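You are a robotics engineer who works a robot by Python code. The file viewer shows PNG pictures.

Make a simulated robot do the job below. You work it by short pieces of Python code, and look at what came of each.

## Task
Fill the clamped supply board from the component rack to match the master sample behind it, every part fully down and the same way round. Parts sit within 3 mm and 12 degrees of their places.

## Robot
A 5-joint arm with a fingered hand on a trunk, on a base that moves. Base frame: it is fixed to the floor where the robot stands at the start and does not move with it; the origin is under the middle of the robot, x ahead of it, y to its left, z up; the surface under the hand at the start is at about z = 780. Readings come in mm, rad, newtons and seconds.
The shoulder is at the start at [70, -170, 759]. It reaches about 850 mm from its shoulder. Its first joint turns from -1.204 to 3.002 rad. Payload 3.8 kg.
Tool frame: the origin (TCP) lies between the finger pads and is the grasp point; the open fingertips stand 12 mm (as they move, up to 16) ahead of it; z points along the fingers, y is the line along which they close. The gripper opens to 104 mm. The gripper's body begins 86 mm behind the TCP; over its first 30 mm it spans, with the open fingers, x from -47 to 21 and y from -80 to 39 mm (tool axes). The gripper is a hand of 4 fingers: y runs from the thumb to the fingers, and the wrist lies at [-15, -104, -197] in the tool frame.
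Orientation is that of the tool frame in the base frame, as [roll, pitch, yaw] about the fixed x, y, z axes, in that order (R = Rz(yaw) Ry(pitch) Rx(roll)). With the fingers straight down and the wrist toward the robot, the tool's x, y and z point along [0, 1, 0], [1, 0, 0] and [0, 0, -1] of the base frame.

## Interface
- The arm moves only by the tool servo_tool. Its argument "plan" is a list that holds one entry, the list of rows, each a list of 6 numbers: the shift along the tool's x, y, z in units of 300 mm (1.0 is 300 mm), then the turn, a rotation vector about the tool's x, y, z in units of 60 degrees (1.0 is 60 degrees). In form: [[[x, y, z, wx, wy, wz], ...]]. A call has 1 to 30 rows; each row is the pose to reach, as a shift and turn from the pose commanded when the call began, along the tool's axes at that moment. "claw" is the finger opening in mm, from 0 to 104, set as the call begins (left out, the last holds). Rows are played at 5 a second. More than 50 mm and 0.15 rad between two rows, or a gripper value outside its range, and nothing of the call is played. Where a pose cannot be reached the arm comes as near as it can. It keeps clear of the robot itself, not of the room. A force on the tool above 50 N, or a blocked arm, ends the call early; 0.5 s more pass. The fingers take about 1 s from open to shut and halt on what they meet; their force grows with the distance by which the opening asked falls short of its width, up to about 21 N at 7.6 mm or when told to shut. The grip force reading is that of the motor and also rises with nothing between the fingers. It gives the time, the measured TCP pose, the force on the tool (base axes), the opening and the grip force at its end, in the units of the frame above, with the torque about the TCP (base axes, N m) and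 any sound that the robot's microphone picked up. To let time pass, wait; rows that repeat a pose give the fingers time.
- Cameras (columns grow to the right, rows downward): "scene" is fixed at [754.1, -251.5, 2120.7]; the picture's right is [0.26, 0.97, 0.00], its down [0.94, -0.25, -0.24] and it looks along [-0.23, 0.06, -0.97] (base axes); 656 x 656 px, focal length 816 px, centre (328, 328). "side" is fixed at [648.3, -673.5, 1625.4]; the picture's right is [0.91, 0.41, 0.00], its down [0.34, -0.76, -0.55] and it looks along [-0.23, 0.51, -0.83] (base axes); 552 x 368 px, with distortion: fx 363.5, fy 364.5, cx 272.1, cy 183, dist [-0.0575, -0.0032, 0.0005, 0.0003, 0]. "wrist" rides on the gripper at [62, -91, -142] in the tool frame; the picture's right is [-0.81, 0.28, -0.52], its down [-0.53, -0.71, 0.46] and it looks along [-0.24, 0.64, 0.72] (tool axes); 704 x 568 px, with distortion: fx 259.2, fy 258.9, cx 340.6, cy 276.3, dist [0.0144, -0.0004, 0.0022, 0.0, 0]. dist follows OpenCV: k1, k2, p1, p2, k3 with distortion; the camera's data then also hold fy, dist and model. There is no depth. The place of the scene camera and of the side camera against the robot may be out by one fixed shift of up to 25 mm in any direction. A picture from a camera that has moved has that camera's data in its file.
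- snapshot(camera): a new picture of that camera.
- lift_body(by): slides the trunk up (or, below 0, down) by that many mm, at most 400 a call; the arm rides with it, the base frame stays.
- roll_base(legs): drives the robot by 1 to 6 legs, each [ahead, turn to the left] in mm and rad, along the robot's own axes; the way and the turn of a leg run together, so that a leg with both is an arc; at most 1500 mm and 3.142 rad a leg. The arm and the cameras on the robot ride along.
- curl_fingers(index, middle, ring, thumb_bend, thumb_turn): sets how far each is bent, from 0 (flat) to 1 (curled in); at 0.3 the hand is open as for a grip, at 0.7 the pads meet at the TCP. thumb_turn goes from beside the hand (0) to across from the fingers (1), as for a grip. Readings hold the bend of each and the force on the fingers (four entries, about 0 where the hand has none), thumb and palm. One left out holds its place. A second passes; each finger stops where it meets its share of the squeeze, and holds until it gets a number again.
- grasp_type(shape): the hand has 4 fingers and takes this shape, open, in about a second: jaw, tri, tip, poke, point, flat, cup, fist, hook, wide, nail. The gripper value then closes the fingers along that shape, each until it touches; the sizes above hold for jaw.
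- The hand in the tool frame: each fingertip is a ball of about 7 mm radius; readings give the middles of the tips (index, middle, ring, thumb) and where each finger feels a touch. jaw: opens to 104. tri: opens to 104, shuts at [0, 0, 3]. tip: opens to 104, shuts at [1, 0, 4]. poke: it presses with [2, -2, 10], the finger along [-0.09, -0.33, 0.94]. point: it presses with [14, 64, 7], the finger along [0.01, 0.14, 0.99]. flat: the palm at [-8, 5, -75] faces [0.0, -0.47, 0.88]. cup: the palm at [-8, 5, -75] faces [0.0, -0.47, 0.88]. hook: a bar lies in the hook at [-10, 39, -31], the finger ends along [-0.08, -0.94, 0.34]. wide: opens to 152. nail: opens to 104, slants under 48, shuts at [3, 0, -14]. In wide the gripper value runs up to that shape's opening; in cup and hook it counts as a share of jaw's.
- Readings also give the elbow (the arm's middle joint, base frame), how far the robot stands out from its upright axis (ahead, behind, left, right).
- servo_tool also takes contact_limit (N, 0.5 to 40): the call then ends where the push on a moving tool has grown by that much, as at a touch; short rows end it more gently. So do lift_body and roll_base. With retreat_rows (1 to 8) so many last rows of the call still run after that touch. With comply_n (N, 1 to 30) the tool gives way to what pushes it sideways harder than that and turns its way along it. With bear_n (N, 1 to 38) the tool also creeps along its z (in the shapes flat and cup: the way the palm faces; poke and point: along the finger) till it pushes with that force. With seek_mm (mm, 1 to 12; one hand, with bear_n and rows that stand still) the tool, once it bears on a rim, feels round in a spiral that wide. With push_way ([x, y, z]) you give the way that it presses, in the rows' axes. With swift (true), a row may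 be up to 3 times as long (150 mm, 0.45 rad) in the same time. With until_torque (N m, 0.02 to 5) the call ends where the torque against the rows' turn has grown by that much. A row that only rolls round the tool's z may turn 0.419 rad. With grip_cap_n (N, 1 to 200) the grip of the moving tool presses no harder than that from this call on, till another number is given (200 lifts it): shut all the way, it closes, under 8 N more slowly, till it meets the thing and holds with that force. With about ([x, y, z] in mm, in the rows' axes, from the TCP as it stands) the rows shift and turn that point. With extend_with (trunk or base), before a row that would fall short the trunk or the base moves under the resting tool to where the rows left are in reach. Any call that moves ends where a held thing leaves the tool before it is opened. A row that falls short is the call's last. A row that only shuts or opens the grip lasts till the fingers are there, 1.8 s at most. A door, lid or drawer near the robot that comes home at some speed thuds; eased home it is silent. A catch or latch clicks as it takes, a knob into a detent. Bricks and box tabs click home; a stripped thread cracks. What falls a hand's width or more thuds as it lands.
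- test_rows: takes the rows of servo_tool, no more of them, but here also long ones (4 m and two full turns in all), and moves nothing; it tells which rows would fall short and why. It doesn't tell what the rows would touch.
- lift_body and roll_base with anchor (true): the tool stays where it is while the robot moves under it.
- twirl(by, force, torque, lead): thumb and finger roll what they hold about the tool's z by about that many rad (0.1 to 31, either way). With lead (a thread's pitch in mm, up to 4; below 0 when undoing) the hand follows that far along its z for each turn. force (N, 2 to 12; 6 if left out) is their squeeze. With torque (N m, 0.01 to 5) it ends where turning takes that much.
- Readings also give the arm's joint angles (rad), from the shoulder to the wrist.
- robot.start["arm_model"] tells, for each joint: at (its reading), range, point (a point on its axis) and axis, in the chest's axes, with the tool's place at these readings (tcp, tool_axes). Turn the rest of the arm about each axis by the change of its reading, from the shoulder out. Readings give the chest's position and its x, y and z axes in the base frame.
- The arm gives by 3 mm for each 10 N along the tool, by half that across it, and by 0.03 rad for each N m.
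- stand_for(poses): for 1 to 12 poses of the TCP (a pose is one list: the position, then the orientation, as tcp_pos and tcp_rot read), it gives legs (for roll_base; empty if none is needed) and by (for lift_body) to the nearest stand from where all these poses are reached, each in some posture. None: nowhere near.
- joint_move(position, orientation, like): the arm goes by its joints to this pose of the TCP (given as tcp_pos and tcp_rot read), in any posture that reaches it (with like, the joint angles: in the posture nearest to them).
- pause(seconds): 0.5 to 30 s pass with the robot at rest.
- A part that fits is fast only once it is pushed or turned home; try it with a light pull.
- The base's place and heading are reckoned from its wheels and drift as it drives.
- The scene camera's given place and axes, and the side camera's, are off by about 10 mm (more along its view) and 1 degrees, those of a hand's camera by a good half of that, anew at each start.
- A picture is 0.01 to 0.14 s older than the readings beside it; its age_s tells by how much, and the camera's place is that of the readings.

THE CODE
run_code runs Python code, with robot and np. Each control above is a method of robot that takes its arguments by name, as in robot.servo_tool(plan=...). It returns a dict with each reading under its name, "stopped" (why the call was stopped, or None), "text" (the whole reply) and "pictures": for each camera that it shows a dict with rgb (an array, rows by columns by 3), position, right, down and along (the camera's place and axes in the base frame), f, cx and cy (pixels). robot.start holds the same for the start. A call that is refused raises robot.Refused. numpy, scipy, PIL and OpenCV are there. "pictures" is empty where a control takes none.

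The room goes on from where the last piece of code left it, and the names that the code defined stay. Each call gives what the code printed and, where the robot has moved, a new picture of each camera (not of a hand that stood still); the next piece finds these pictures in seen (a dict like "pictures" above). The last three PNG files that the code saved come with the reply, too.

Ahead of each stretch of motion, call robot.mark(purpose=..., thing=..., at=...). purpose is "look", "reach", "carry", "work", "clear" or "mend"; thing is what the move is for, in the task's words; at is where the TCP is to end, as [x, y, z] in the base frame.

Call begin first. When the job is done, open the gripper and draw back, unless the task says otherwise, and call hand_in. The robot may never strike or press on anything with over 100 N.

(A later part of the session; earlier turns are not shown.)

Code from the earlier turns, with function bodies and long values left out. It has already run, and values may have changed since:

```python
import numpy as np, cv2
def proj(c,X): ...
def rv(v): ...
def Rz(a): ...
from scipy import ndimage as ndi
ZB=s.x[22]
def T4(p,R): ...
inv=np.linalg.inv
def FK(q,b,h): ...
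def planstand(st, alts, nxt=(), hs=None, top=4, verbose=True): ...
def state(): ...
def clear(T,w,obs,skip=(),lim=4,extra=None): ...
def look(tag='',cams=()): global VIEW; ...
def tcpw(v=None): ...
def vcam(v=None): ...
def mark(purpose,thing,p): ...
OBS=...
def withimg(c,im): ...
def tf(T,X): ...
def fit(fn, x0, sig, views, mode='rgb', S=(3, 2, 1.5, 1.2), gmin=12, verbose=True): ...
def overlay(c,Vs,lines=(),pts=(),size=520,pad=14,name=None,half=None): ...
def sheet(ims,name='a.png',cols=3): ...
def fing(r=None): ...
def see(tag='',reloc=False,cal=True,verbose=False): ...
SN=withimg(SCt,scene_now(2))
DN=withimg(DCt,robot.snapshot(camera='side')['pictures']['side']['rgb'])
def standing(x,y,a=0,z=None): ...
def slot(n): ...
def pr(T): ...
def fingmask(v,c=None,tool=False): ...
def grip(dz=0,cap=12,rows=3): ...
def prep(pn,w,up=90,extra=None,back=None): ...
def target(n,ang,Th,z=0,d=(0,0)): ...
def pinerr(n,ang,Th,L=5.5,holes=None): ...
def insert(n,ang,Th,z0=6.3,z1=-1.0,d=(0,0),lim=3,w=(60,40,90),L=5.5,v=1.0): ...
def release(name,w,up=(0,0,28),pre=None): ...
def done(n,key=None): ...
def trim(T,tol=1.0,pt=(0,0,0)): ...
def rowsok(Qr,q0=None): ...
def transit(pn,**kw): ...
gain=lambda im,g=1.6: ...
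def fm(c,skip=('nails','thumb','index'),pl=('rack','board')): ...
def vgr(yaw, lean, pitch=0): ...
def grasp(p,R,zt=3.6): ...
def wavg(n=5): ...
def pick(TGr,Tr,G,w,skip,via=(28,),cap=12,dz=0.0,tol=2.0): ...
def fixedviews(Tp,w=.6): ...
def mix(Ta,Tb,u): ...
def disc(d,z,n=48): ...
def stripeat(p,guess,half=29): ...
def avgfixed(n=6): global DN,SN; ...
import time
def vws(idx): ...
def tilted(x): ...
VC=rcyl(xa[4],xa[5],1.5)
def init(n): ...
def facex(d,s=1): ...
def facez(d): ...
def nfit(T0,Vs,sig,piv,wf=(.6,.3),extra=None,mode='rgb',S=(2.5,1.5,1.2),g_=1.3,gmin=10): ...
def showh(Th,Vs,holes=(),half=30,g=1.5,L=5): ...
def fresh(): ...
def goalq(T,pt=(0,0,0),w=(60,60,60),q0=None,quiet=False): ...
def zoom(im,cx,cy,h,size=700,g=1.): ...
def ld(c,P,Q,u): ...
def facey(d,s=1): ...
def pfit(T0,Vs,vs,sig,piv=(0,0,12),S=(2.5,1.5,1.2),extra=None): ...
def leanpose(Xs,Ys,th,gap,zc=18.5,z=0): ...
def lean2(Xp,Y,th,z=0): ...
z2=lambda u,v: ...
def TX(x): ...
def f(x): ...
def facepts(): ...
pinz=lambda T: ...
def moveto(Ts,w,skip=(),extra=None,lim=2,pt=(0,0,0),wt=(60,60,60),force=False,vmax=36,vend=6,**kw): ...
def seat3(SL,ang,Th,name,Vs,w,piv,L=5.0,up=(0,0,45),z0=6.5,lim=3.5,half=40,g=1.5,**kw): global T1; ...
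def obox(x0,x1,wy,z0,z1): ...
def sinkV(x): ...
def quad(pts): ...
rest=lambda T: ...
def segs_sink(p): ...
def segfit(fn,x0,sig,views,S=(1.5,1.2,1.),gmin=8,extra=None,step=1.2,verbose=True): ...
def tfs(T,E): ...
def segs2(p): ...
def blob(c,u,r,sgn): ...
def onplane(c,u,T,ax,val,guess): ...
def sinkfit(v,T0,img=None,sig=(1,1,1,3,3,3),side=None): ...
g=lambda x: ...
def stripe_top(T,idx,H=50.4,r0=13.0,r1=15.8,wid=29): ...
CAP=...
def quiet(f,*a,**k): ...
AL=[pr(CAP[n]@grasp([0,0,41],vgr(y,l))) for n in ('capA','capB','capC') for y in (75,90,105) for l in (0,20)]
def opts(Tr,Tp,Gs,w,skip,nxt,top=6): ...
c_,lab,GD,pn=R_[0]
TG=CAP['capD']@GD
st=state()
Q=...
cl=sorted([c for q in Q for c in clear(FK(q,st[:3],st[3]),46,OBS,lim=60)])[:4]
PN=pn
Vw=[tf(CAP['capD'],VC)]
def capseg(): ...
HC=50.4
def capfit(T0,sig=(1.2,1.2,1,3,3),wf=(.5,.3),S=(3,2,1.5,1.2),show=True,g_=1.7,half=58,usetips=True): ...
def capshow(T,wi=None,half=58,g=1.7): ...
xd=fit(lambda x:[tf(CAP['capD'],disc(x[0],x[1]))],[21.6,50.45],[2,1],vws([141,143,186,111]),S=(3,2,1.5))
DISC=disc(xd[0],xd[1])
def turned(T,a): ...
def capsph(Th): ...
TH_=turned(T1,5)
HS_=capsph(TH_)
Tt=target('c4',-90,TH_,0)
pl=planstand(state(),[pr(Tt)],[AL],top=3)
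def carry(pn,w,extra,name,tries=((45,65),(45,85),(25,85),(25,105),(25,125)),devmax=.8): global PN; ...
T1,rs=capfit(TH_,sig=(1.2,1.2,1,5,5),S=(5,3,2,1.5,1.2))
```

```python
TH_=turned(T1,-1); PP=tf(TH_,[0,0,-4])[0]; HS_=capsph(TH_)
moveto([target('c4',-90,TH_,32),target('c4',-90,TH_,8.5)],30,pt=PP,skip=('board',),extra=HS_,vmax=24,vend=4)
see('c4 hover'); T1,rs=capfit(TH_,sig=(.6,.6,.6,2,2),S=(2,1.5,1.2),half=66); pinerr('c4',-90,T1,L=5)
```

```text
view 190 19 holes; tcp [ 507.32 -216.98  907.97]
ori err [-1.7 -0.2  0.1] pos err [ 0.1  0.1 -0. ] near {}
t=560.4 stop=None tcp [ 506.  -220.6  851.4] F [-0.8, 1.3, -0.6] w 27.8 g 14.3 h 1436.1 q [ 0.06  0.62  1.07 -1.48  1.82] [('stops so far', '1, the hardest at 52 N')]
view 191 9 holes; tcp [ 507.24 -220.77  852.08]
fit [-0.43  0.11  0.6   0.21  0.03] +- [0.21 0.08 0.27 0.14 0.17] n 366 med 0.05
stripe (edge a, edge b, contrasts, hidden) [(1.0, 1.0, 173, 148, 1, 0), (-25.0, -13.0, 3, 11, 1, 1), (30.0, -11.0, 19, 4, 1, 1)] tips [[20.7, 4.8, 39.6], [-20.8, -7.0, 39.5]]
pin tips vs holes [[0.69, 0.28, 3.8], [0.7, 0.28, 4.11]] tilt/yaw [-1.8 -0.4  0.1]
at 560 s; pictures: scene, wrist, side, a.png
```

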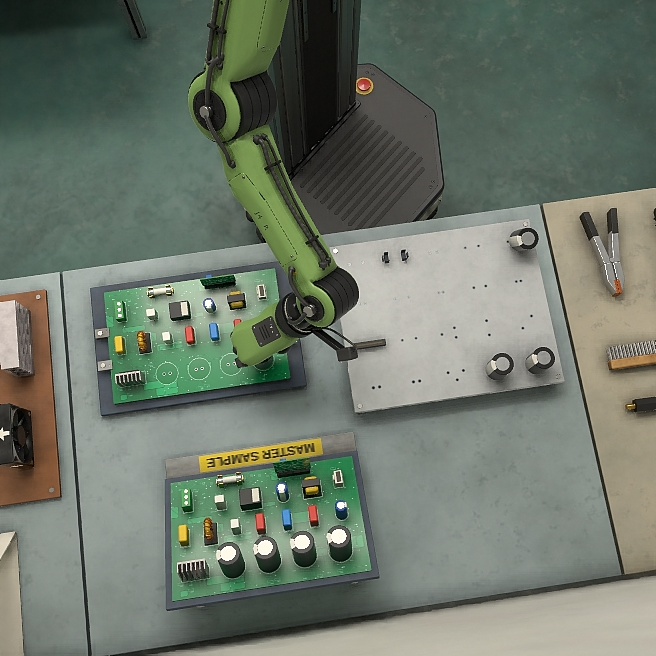

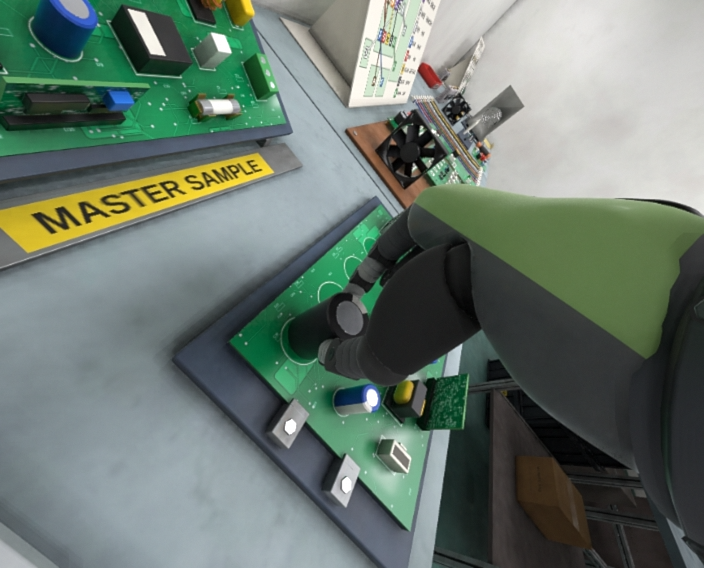

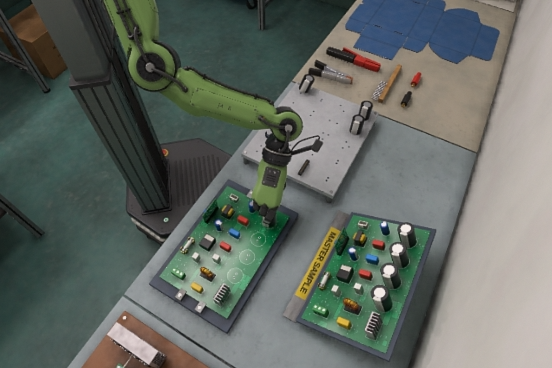

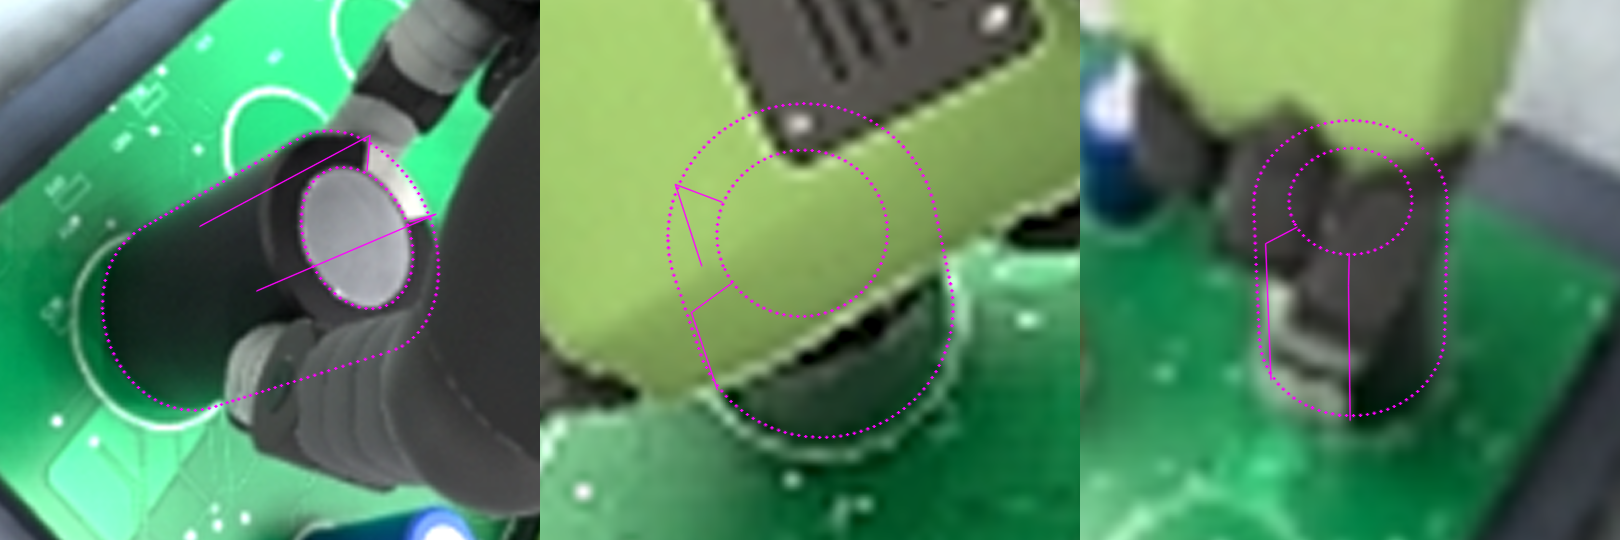

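```python
def capseat(SL,Th,w=44,up=(0,0,38),lim=5):
    global T1
    mark('work','large capacitor',target(SL,-90,Th,0)[:3,3]); assert fresh()
    insert(SL,-90,Th,z0=6.5,L=5,z1=-2.8,lim=lim); see(SL+' in'); T1,rs=capfit(Th,sig=(.6,.6,1.2,2,2),S=(2.5,1.5,1.2),show=False); e=pinerr(SL,-90,T1,L=0)
    if e[:,2].mean()>1.6: print('NOT DOWN'); capshow(T1,half=66); return
    release('large capacitor',w,up=up,pre=0.7); done(SL)
    T,rs=capfit(inv(tcpw())@standing(*slot(SL),-90,ZB),sig=(.7,.7,1.5,2,2),S=(2,1.5,1.2),usetips=False,half=56); pinerr(SL,-90,T,L=0)
TH_=mix(TH_,T1,.4); capseat('c4',TH_)
```

```text
t=563.2 stop=stopped in row 11: the force on the tool changed by as much as was asked; the commanded pose now lies on the row's line, as far along as the tool got tcp [ 507.7 -221.1  844.1] F [0.1, -1.1, 1.9] w 27.6 g 14.2 h 1436.8 q [ 0.07  0.61  1.03 -1.45  1.81] [('heard', 'snap'), ('stops so far', '1, the hardest at 52 N'), ('stopped in row 11', "the force on the tool changed by as much as was asked; the commanded pose now lies on the row's line, as far along as the tool got")]
  ff [14.4, 0.0, 0.0, 0.0, 13.6, 0.0] tips [1.1, 22.2, 4.5] [1.0, -22.3, 2.8] touch [[1.1, 18.1, 4.0], None, None, [-0.2, -17.6, 2.5]] meanF None
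view 192 8 holes; tcp [ 507.11 -220.82  844.46]
fit [ 0.26 -0.05  0.37  0.44  1.88] +- [0.24 0.08 0.31 0.12 0.18] n 370 med 0.05
stripe (edge a, edge b, contrasts, hidden) [(1.0, 1.0, 201, 147, 1, 0), (-23.0, -13.0, 2, 11, 1, 1), (30.0, -13.0, 20, 4, 1, 1)] tips [[21.6, 5.4, 39.1], [-21.3, -6.9, 38.9]]
pin tips vs holes [[0.59, 1.73, 1.42], [0.6, 1.73, 1.28]] tilt/yaw [ 0.8 -0.6  0.1]
t=565.3 stop=None tcp [ 506.2 -221.1  882.3] F [-0.4, -0.7, -0.5] w 45.2 g 0.1 h 1437.0 q [ 0.02  0.65  1.2  -1.6   1.82] [('stops so far', '1, the hardest at 52 N')]
view 193 17 holes; tcp [ 506.06 -221.49  881.69]
fit [ 0.18 -0.15 -0.23  0.61  1.53] +- [0.15 0.06 0.22 0.1  0.13] n 413 med 0.04
stripe (edge a, edge b, contrasts, hidden) [(-1.0, 1.0, 195, 188, 0, 0), (-22.0, 14.0, 1, 116, 1, 1), (-12.0, 6.0, 18, 49, 1, 1)] tips [[26.5, 6.2, 80.7], [-30.1, -10.2, 75.5]]
pin tips vs holes [[0.29, 0.91, -0.08], [0.29, 0.92, -0.35]] tilt/yaw [ 1.5 -0.6 -0. ]
at 565 s; pictures: scene, wrist, side, a.png
```

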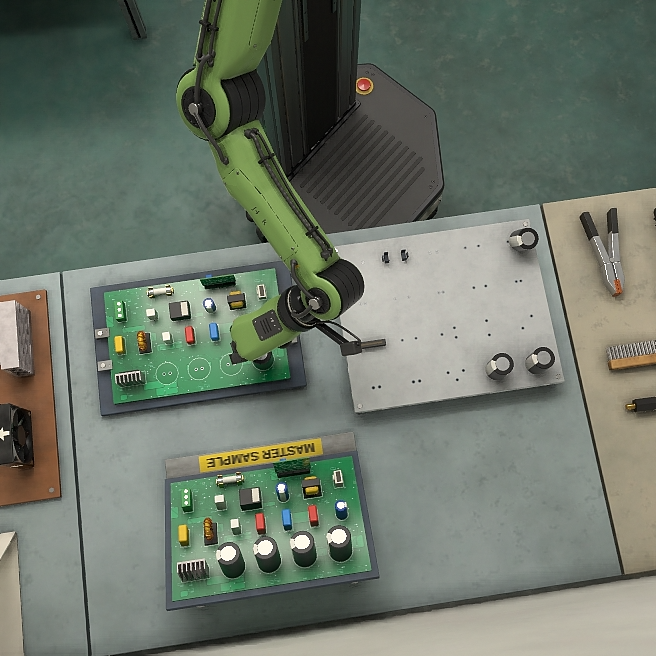

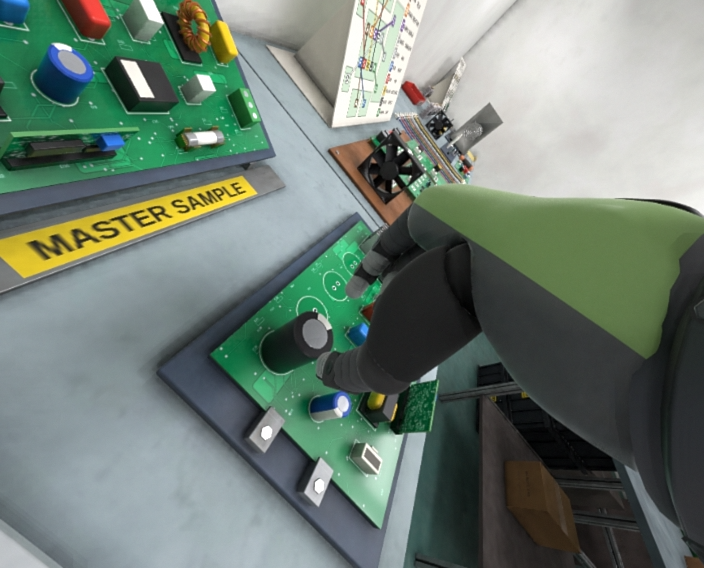

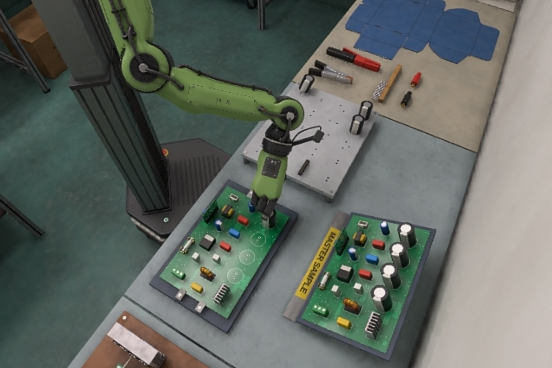

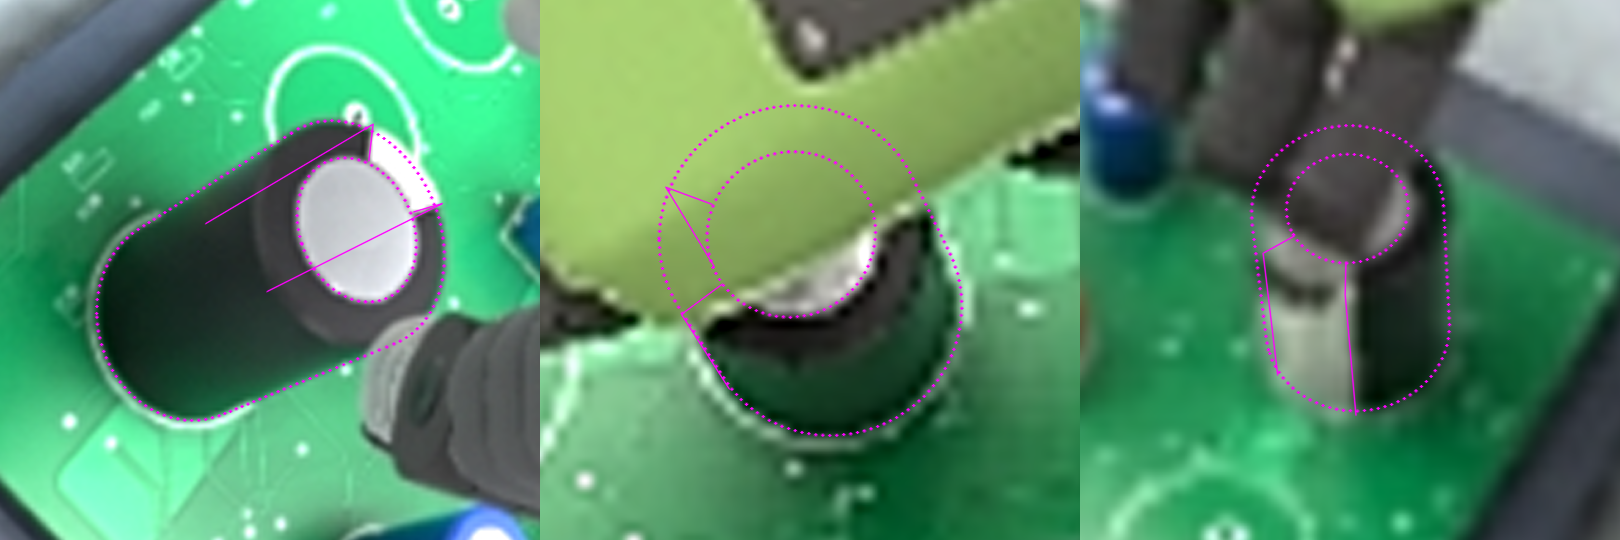

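```python
def nextalts(names): return [pr(CAP[n]@grasp([0,0,41],vgr(y,l))) for n in names for y in (60,90,120) for l in (0,20)]
t0=time.time(); R_=[]
for n in ('capA','capB','capC'):
    rest_=[m for m in ('capA','capB','capC') if m!=n]
    R_+=opts(CAP[n],standing(*slot('c1'),-90,ZB),[((n,'c1',y,l),grasp([0,0,41],vgr(y,l))) for y in (30,50,70,90) for l in (0,15)],44,(n,),[nextalts(rest_)],top=4)
R_.sort(key=lambda r:r[0]); print(time.time()-t0)
```

```text
('capA', 'c1', 30, 0) c=5.54 leg 66,30 h 1437 [ 0.24  0.59  0.95 -1.56  2.04] [] [(6.1, 'index', 'B_sink'), (6.1, 'nails', 'B_sink')]
('capA', 'c1', 50, 15) c=5.70 leg 102,30 h 1437 [ 0.15  0.61  1.05 -1.6   1.63] [] []
('capA', 'c1', 90, 15) c=5.79 leg 44,34 h 1437 [-0.01  0.69  1.17 -1.21  1.21] [] []
('capA', 'c1', 70, 15) c=5.86 leg 60,34 h 1437 [ 0.09  0.66  1.07 -1.4   1.43] [] []
('capB', 'c1', 30, 0) c=4.91 leg 45,26 h 1437 [ 0.21  0.6   1.   -1.54  1.99] [] [(6.1, 'index', 'B_sink'), (6.1, 'nails', 'B_sink')]
('capB', 'c1', 50, 15) c=5.07 leg 58,28 h 1437 [ 0.18  0.63  0.98 -1.53  1.58] [] []
('capB', 'c1', 70, 15) c=5.44 leg 0,30 h 1397 [ 0.16  0.69  1.11 -1.45  1.32] [] []
('capB', 'c1', 50, 0) c=5.53 leg 0,29 h 1437 [ 0.17  0.64  0.99 -1.34  1.76] [] []
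('capC', 'c1', 90, 15) c=5.69 leg -62,32 h 1437 [ 0.17  0.43  1.3  -1.52  1.01] [] []
('capC', 'c1', 70, 15) c=6.04 leg -81,36 h 1437 [ 0.33  0.45  1.03 -1.64  1.27] [] []
('capC', 'c1', 50, 0) c=6.05 leg -73,32 h 1437 [ 0.3   0.41  1.12 -1.69  1.68] [] []
('capC', 'c1', 90, 0) c=6.08 leg -0,20 h 1437 [ 0.02  0.3   1.57 -1.4   1.02] [] []
125.8787682056427
at 565 s; pictures: none, as the robot has not moved
```

```python
def reach(pn,w,name,claw=None,back=20,ups=(55,75,95,115)):
    global PN
    for up in ups:
        if prep(pn,w,up=up,back=[0,0,back]) and rowsok(pn['Qr'][:30]): break
    else: raise Exception('no reach')
    mark('reach',name,pn['T'][:3,3]); PN=pn; transit(pn,claw=claw or w); trim(pn['T'])
c_,lab,GC,pn=[r for r in R_ if r[1]==('capB','c1',50,15)][0]; NM='capB'; TG=CAP[NM]@GC
reach(pn,46,'large capacitor')
avgfixed(); Vw=[tf(CAP[NM],VC)]; sheet([overlay(SN,Vw,half=34),overlay(withimg(vcam(),gain(VIEW['c']['rgb'],1.4)),Vw,half=70)],cols=2)
```

```text
rows 5 dh 0 arm path ({}, (215, 'rsock')) min sv 0.38 drive ({}, (185, 'capB'), -56) end [584. 149. 926.] []
t=566.7 stop=None tcp [ 523.2 -208.5  924.7] F [-0.1, 0.3, 0.7] w 46.5 g 0.0 h 1437.0 q [ 0.15  0.68  1.18 -1.75  1.56] [('stops so far', '1, the hardest at 52 N')]
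t=568.9 stop=None tcp [586.4 142.5 925. ] F [-0.2, 0.8, 0.5] w 46.5 g 0.1 h 1436.4 q [ 0.15  0.68  1.18 -1.75  1.56] [('stops so far', '1, the hardest at 52 N')]
base [-55.9  49.8] 68.73
relocate score 7.3/8 shift [ 0.75 -9.  ] deg -1.0
view 194 9 holes; tcp [584.01 153.47 925.84]
stand [-57.  49.] 69.7 planned [-56.  49.] 69.2
residual [-0.5 -0.3  0. ]
at 569 s; pictures: scene, wrist, side, a.png
```

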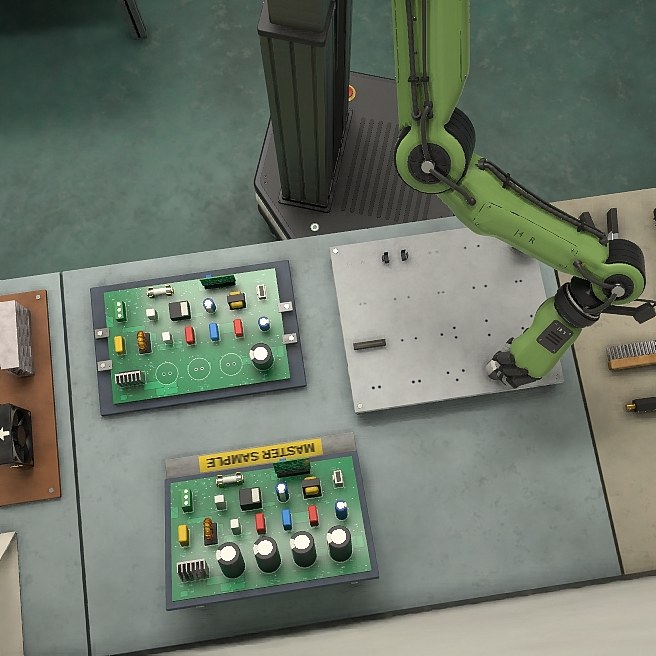

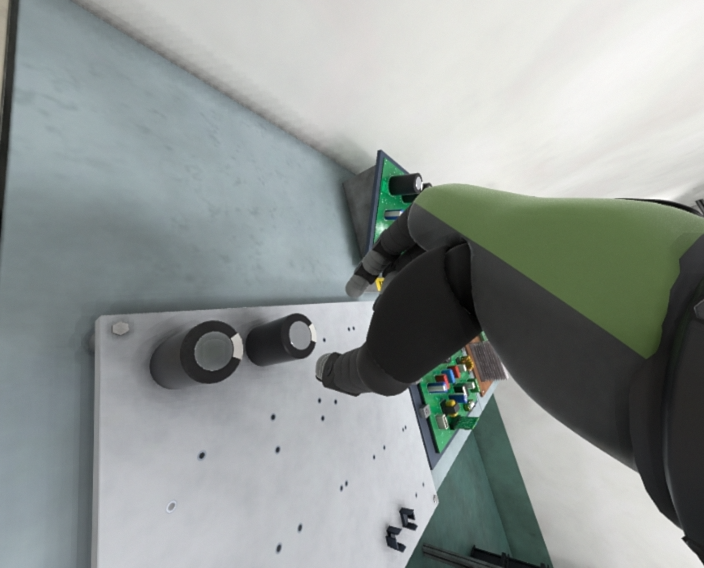

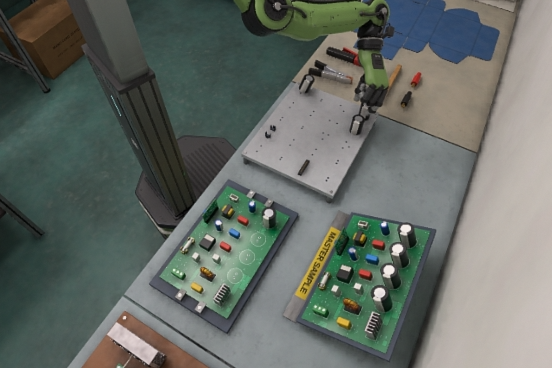

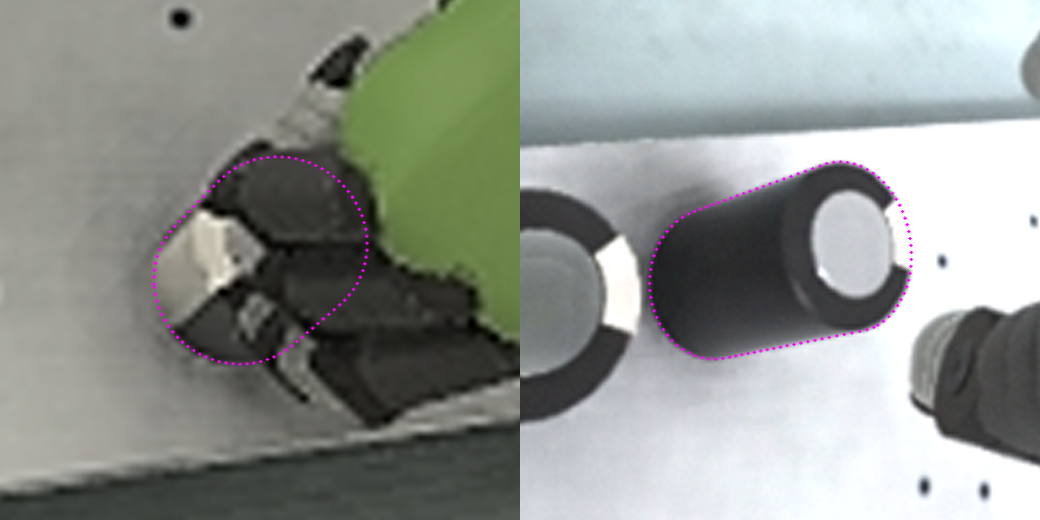

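```python
import time,inspect
print(NM,GC,TG, tcpw())
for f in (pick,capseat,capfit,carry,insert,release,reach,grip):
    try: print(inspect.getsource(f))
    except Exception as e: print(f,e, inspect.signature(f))
```

```text
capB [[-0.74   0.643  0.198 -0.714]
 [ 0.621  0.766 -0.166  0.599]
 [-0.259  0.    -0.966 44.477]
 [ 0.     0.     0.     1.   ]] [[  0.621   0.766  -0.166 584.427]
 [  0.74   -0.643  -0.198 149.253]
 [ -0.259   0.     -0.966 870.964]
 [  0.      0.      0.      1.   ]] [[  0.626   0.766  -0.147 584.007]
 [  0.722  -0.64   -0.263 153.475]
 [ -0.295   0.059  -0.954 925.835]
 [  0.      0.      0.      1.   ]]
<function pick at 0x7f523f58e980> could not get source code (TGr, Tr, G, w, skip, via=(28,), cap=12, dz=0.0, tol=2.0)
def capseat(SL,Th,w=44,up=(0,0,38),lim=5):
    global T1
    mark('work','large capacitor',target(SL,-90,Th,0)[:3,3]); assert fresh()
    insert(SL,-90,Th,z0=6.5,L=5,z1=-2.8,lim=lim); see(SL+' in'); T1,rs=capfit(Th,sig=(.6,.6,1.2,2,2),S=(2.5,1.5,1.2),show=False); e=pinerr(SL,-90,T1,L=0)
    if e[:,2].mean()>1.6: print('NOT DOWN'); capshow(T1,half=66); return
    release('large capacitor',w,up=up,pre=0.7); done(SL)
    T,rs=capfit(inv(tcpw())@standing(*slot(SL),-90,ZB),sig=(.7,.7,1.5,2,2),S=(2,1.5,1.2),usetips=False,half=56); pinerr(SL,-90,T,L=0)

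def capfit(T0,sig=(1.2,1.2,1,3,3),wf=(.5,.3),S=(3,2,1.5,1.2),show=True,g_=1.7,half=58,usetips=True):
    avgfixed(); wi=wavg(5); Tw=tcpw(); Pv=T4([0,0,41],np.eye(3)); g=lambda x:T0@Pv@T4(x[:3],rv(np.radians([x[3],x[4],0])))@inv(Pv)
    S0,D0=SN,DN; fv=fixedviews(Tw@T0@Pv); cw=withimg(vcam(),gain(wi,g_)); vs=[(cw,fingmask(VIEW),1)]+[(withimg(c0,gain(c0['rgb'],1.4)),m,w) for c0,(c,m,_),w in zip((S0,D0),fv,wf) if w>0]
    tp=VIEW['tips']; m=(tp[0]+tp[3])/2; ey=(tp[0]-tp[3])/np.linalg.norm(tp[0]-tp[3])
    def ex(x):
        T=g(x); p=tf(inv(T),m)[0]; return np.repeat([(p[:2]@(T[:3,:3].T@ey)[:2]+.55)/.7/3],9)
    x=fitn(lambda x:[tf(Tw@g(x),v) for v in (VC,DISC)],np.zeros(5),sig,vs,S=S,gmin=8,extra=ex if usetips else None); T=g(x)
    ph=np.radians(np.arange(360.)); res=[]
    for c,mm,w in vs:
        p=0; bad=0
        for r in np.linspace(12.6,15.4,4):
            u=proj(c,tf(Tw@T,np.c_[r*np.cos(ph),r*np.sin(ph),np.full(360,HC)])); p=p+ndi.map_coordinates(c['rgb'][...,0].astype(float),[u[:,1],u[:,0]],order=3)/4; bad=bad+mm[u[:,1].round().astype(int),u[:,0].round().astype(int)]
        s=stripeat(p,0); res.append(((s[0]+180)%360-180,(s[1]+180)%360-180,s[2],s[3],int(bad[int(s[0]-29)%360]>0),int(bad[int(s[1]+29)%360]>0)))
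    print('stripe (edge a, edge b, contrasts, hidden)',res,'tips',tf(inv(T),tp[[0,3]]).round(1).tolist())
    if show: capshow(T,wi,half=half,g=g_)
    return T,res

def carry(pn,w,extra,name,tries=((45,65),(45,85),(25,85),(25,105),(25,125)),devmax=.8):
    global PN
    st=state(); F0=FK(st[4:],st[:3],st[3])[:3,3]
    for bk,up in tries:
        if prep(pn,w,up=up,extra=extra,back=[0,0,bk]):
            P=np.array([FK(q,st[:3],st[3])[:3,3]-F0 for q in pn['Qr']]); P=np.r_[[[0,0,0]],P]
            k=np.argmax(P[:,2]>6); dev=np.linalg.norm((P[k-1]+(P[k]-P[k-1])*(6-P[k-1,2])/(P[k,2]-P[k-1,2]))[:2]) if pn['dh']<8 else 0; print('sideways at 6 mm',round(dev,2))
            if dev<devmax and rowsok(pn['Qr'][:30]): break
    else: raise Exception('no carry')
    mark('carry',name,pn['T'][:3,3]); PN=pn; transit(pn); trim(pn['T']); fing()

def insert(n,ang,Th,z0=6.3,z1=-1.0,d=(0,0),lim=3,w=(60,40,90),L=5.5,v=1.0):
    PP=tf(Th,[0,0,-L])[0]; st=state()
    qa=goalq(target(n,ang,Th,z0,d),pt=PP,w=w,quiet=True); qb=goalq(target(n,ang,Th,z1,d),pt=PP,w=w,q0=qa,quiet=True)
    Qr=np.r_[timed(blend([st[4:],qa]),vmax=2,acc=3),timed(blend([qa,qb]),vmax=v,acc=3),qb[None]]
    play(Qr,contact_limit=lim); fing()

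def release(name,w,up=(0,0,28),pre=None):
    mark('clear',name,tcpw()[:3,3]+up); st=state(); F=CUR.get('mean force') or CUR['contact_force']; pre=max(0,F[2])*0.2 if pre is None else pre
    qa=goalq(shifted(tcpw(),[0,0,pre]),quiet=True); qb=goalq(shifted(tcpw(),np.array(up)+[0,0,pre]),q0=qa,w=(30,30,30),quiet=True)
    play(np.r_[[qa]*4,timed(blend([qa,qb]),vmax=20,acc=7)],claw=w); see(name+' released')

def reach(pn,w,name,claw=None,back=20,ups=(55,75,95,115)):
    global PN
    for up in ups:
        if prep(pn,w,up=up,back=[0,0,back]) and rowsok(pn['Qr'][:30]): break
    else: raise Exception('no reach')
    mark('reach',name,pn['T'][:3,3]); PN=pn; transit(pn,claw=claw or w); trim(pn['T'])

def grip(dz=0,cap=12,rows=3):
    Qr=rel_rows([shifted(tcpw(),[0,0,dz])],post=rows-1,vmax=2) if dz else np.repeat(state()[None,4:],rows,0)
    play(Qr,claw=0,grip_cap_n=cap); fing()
at 569 s; pictures: none, as the robot has not moved
```

```python
pick(TG,CAP[NM],GC,45,skip=(),via=(24,),cap=14)
TH_=inv(tcpw())@CAP[NM]
T1,rs=capfit(TH_)
print((inv(TH_)@T1).round(2))
```

```text
stale view, looking again
view 195 9 holes; tcp [584.01 153.49 925.84]
near {}
goal err [ 0.  0. -0.] deg [-0.3 -0.2  0. ] q [ 0.18  0.63  0.98 -1.53  1.59]
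t=572.1 stop=None tcp [583.8 148.8 870. ] F [-0.9, 0.1, -0.2] w 46.5 g 0.0 h 1436.4 q [ 0.18  0.63  0.97 -1.53  1.58] [('stops so far', '1, the hardest at 52 N')]
  ff [0.0, 0.0, 0.0, 0.0, 0.1, 0.1] tips [0.5, 30.0, 4.2] [0.5, -31.5, 2.8] touch None meanF None
view 196 6 holes; tcp [584.79 149.27 870.71]
grasp off [-0.01  0.37 -0.26] [-0.  -0.4  0.1]
t=574.2 stop=None tcp [583.7 149.  869.9] F [-0.8, 1.3, -0.3] w 29.3 g 14.0 h 1436.4 q [ 0.18  0.63  0.97 -1.53  1.58] [('stops so far', '1, the hardest at 52 N')]
  ff [12.2, 0.1, 0.1, 0.0, 12.8, 0.0] tips [0.1, 22.6, 3.8] [0.0, -20.9, 2.4] touch [[-0.1, 18.5, 4.8], None, None, [1.4, -16.9, 2.6]] meanF [-0.28, 0.21, 0.01]
view 197 8 holes; tcp [584.39 149.48 870.49]
tips [[601.2, 134.3, 40.4], [568.0, 162.4, 41.6]]
fit [ 1.19  1.15 -0.43 -0.87  0.92] +- [0.25 0.06 0.25 0.12 0.2 ] n 355 med 0.05
stripe (edge a, edge b, contrasts, hidden) [(-2.0, -2.0, 87, 178, 1, 0), (-28.0, 15.0, 42, 33, 1, 1), (-1.0, 6.0, 65, 47, 0, 1)] tips [[13.1, 16.2, 41.3], [-15.1, -17.0, 41.5]]
[[ 1.   -0.    0.02  0.54]
 [-0.    1.    0.02  0.53]
 [-0.02 -0.02  1.   -0.42]
 [ 0.    0.    0.    1.  ]]
at 574 s; pictures: scene, wrist, side, a.png
```

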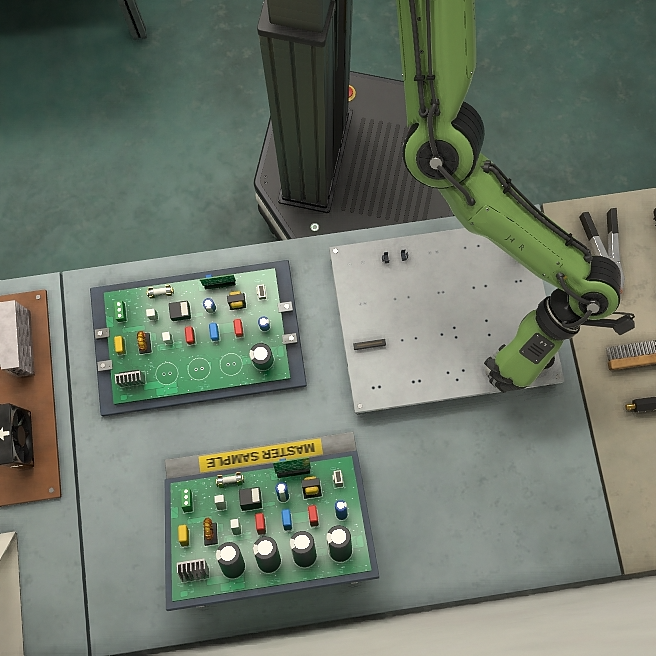

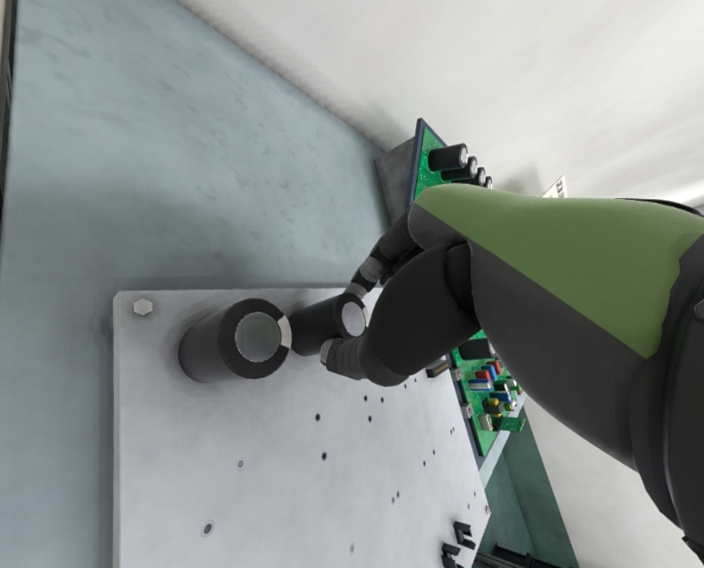

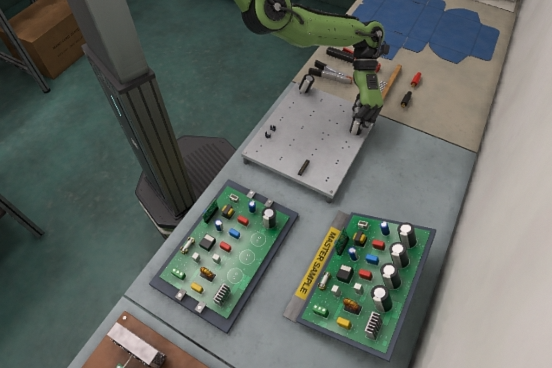

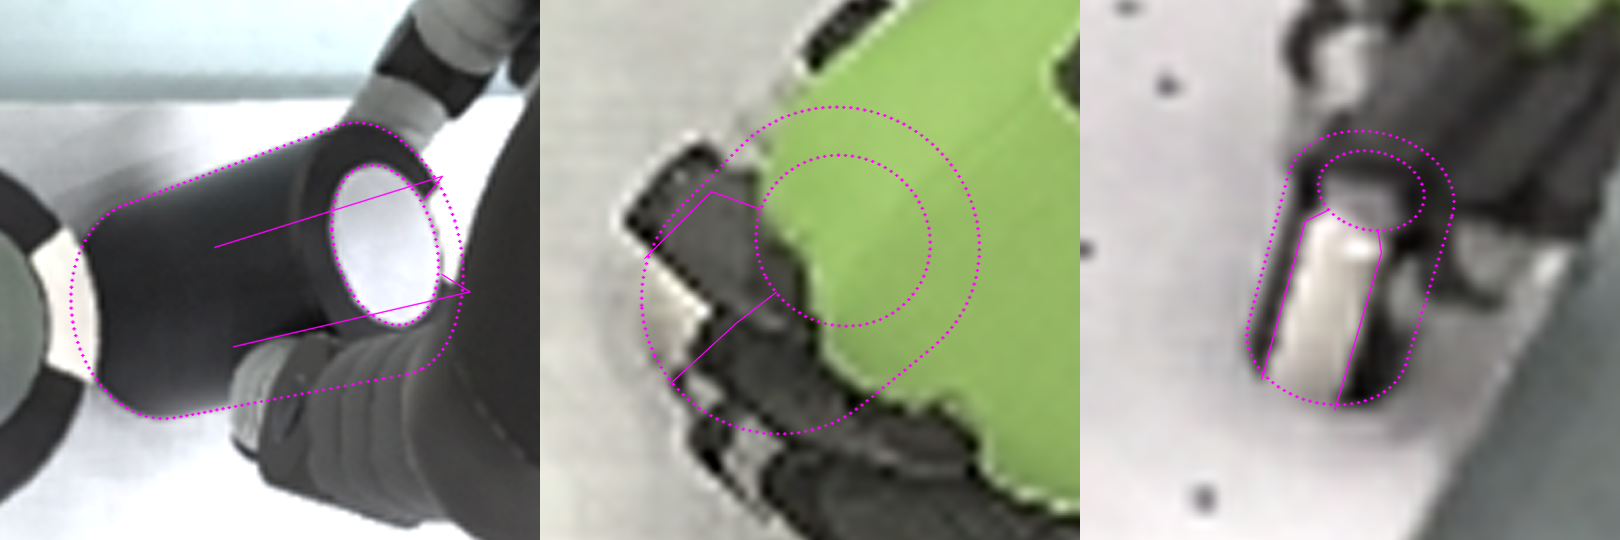

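```python
TH_=turned(mix(TH_,T1,.8),-2); OBS.pop(NM); HS_=capsph(TH_); SL='c1'
Tt=target(SL,-90,TH_,0)
t0=time.time()
pl=planstand(state(),[pr(Tt)],[nextalts(['capA','capC'])],top=3); print(time.time()-t0)
for p in pl: print({k:(np.round(v,2) if k in('c','cost','dh','legs','q','b','h') else None) for k,v in p.items()})
```

```text
c=2.90 alt0 leg -48,-40.1 base -87,13,30 h 1436 q [ 0.03  0.71  0.9  -0.89  1.08] k 1.8 kz 1.5 e 0.00 detour 21
c=3.85 alt0 leg -118,-38.2 base -130,-41,32 h 1396 q [ 0.11  0.71  1.01 -1.07  1.06] k 1.9 kz 1.4 e 0.00 detour 69
c=4.14 alt0 leg 52,-50.0 base -21,84,20 h 1436 q [-0.02  0.7   1.   -0.84  0.99] k 1.6 kz 1.3 e 0.00 detour 22
4.268126487731934
{'st': None, 'leg': None, 'alt': None, 'T': None, 'c': np.float64(2.9)}
{'st': None, 'leg': None, 'alt': None, 'T': None, 'c': np.float64(3.85)}
{'st': None, 'leg': None, 'alt': None, 'T': None, 'c': np.float64(4.14)}
at 574 s; pictures: none, as the robot has not moved
```

```python
carry(pl[0],30,HS_,'large capacitor')
T1,rs=capfit(TH_,sig=(1.2,1.2,1,5,5),S=(5,3,2,1.5,1.2))
print((inv(TH_)@T1).round(2))
```

```text
rows 10 dh 0 arm path ({}, (167, 'capA')) min sv 0.32 drive ({}, (167, 'capA'), -57) end [ 508. -379.  910.] []
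sideways at 6 mm 0.48
t=576.7 stop=None tcp [652.  129.8 911.1] F [0.3, 0.6, -0.9] w 29.3 g 13.9 h 1436.4 q [-0.1   0.81  1.23 -1.16  1.16] [('stops so far', '1, the hardest at 52 N')]
t=579.1 stop=None tcp [ 515.4 -368.1  910.7] F [0.4, -0.3, -0.8] w 30.3 g 14.2 h 1436.3 q [-0.1   0.81  1.24 -1.17  1.16] [('stops so far', '1, the hardest at 52 N')]
base [-85.   13.3] 30.62
relocate score 4.4/6 shift [ 8.   15.25] deg 1.25
view 198 32 holes; tcp [ 506.36 -382.81  911.51]
stand [-85.  12.] 29.3 planned [-87.  13.] 29.7
residual [0.2 0.1 0. ]
  ff [12.6, 0.0, 0.1, 0.0, 12.7, 0.0] tips [0.1, 22.6, 3.8] [-0.2, -20.8, 2.8] touch [[-0.3, 17.8, 4.9], None, None, [0.0, -15.8, 3.1]] meanF None
fit [-0.05  0.22  0.37 -0.13 -0.06] +- [0.29 0.08 0.29 0.14 0.19] n 347 med 0.02
stripe (edge a, edge b, contrasts, hidden) [(1.0, 1.0, 88, 161, 1, 0), (23.0, -27.0, 1, 2, 1, 1), (8.0, -18.0, 74, 56, 1, 1)] tips [[12.8, 16.6, 40.8], [-13.9, -17.6, 40.8]]
[[ 1.    0.   -0.   -0.01]
 [ 0.    1.    0.    0.13]
 [ 0.   -0.    1.    0.37]
 [ 0.    0.    0.    1.  ]]
at 579 s; pictures: scene, wrist, side, a.png
```

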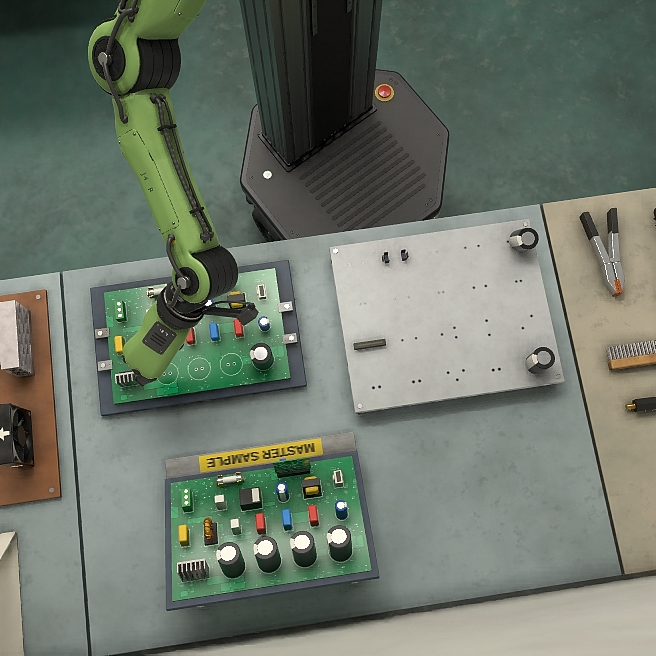

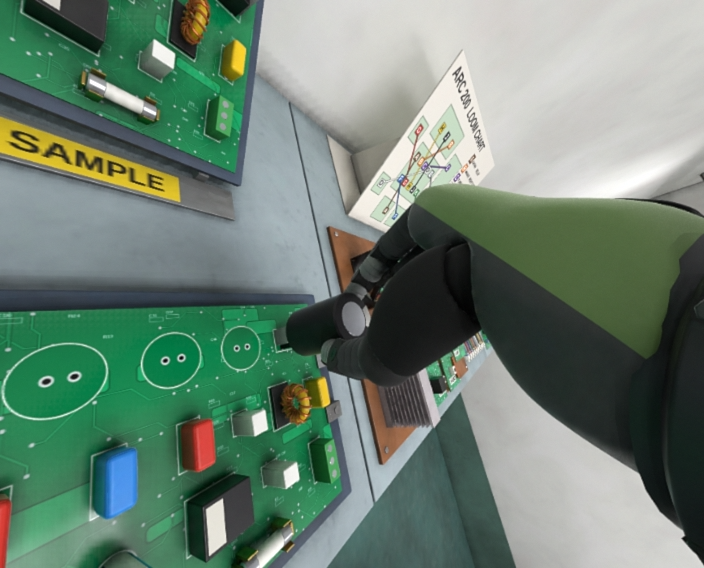

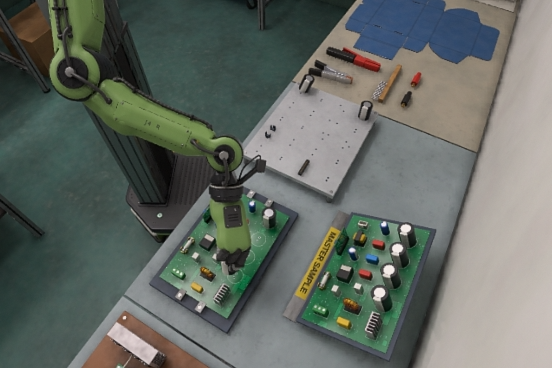

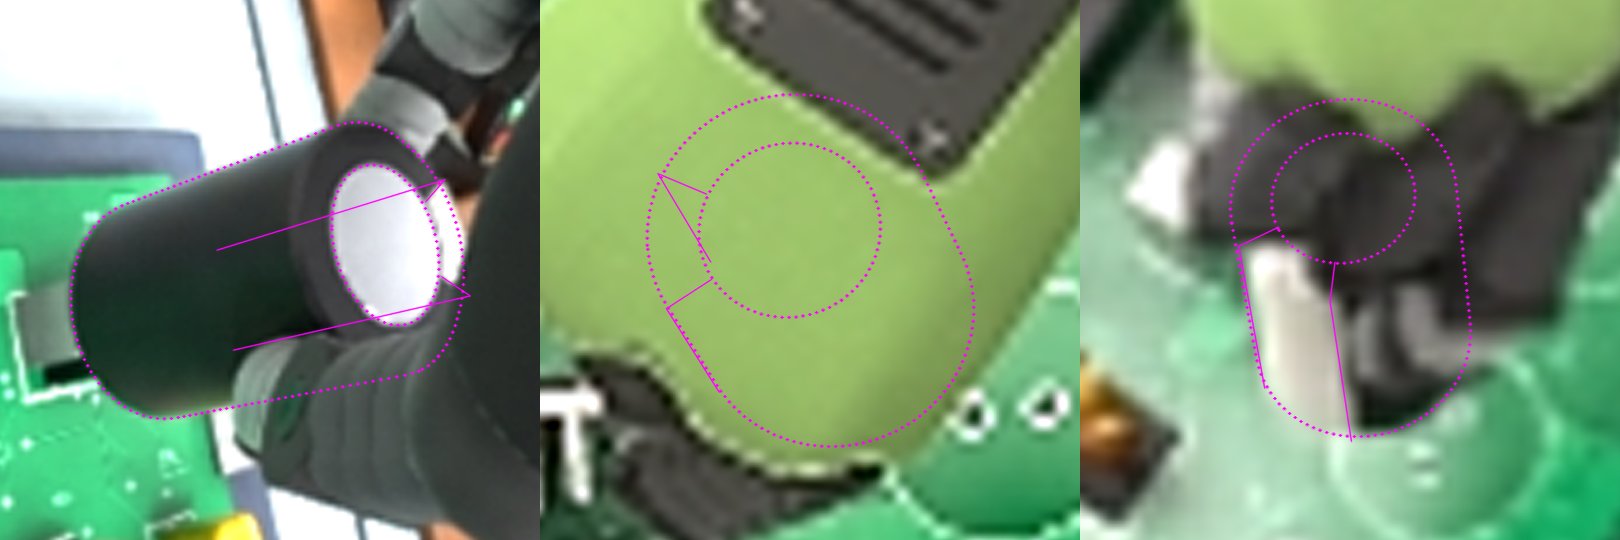

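```python
TH_=mix(TH_,T1,.5)
PP=tf(TH_,[0,0,-4])[0]
mark('carry','large capacitor',target(SL,-90,TH_,8.5)[:3,3])
moveto([target(SL,-90,TH_,32),target(SL,-90,TH_,8.5)],30,pt=PP,skip=('board',),extra=HS_,vmax=24,vend=4)
see()
T1,rs=capfit(TH_,sig=(.6,.6,.6,2,2),S=(2,1.5,1.2),half=66)
pinerr(SL,-90,T1,L=5)
```

```text
view 199 32 holes; tcp [ 506.36 -382.8   911.5 ]
ori err [-0.5 -0.2 -0.1] pos err [-0.1 -0.  -0. ] near {}
t=580.9 stop=None tcp [ 508.6 -379.1  854.3] F [-0.9, -1.0, -0.5] w 30.3 g 14.5 h 1436.6 q [ 0.01  0.72  0.96 -0.93  1.09] [('stops so far', '1, the hardest at 52 N')]
view 200 27 holes; tcp [ 508.05 -378.82  853.16]
fit [-0.45  0.    0.65 -0.04 -0.22] +- [0.23 0.07 0.23 0.13 0.16] n 339 med 0.04
stripe (edge a, edge b, contrasts, hidden) [(2.0, 1.0, 73, 148, 1, 0), (-12.0, -4.0, 2, 3, 1, 1), (30.0, -16.0, 5, 20, 1, 1)] tips [[13.2, 16.8, 40.2], [-13.4, -17.5, 40.4]]
pin tips vs holes [[-0.08, 0.05, 4.23], [-0.11, 0.05, 4.35]] tilt/yaw [-0.7 -0.2 -0.1]
at 581 s; pictures: scene, wrist, side, a.png
```

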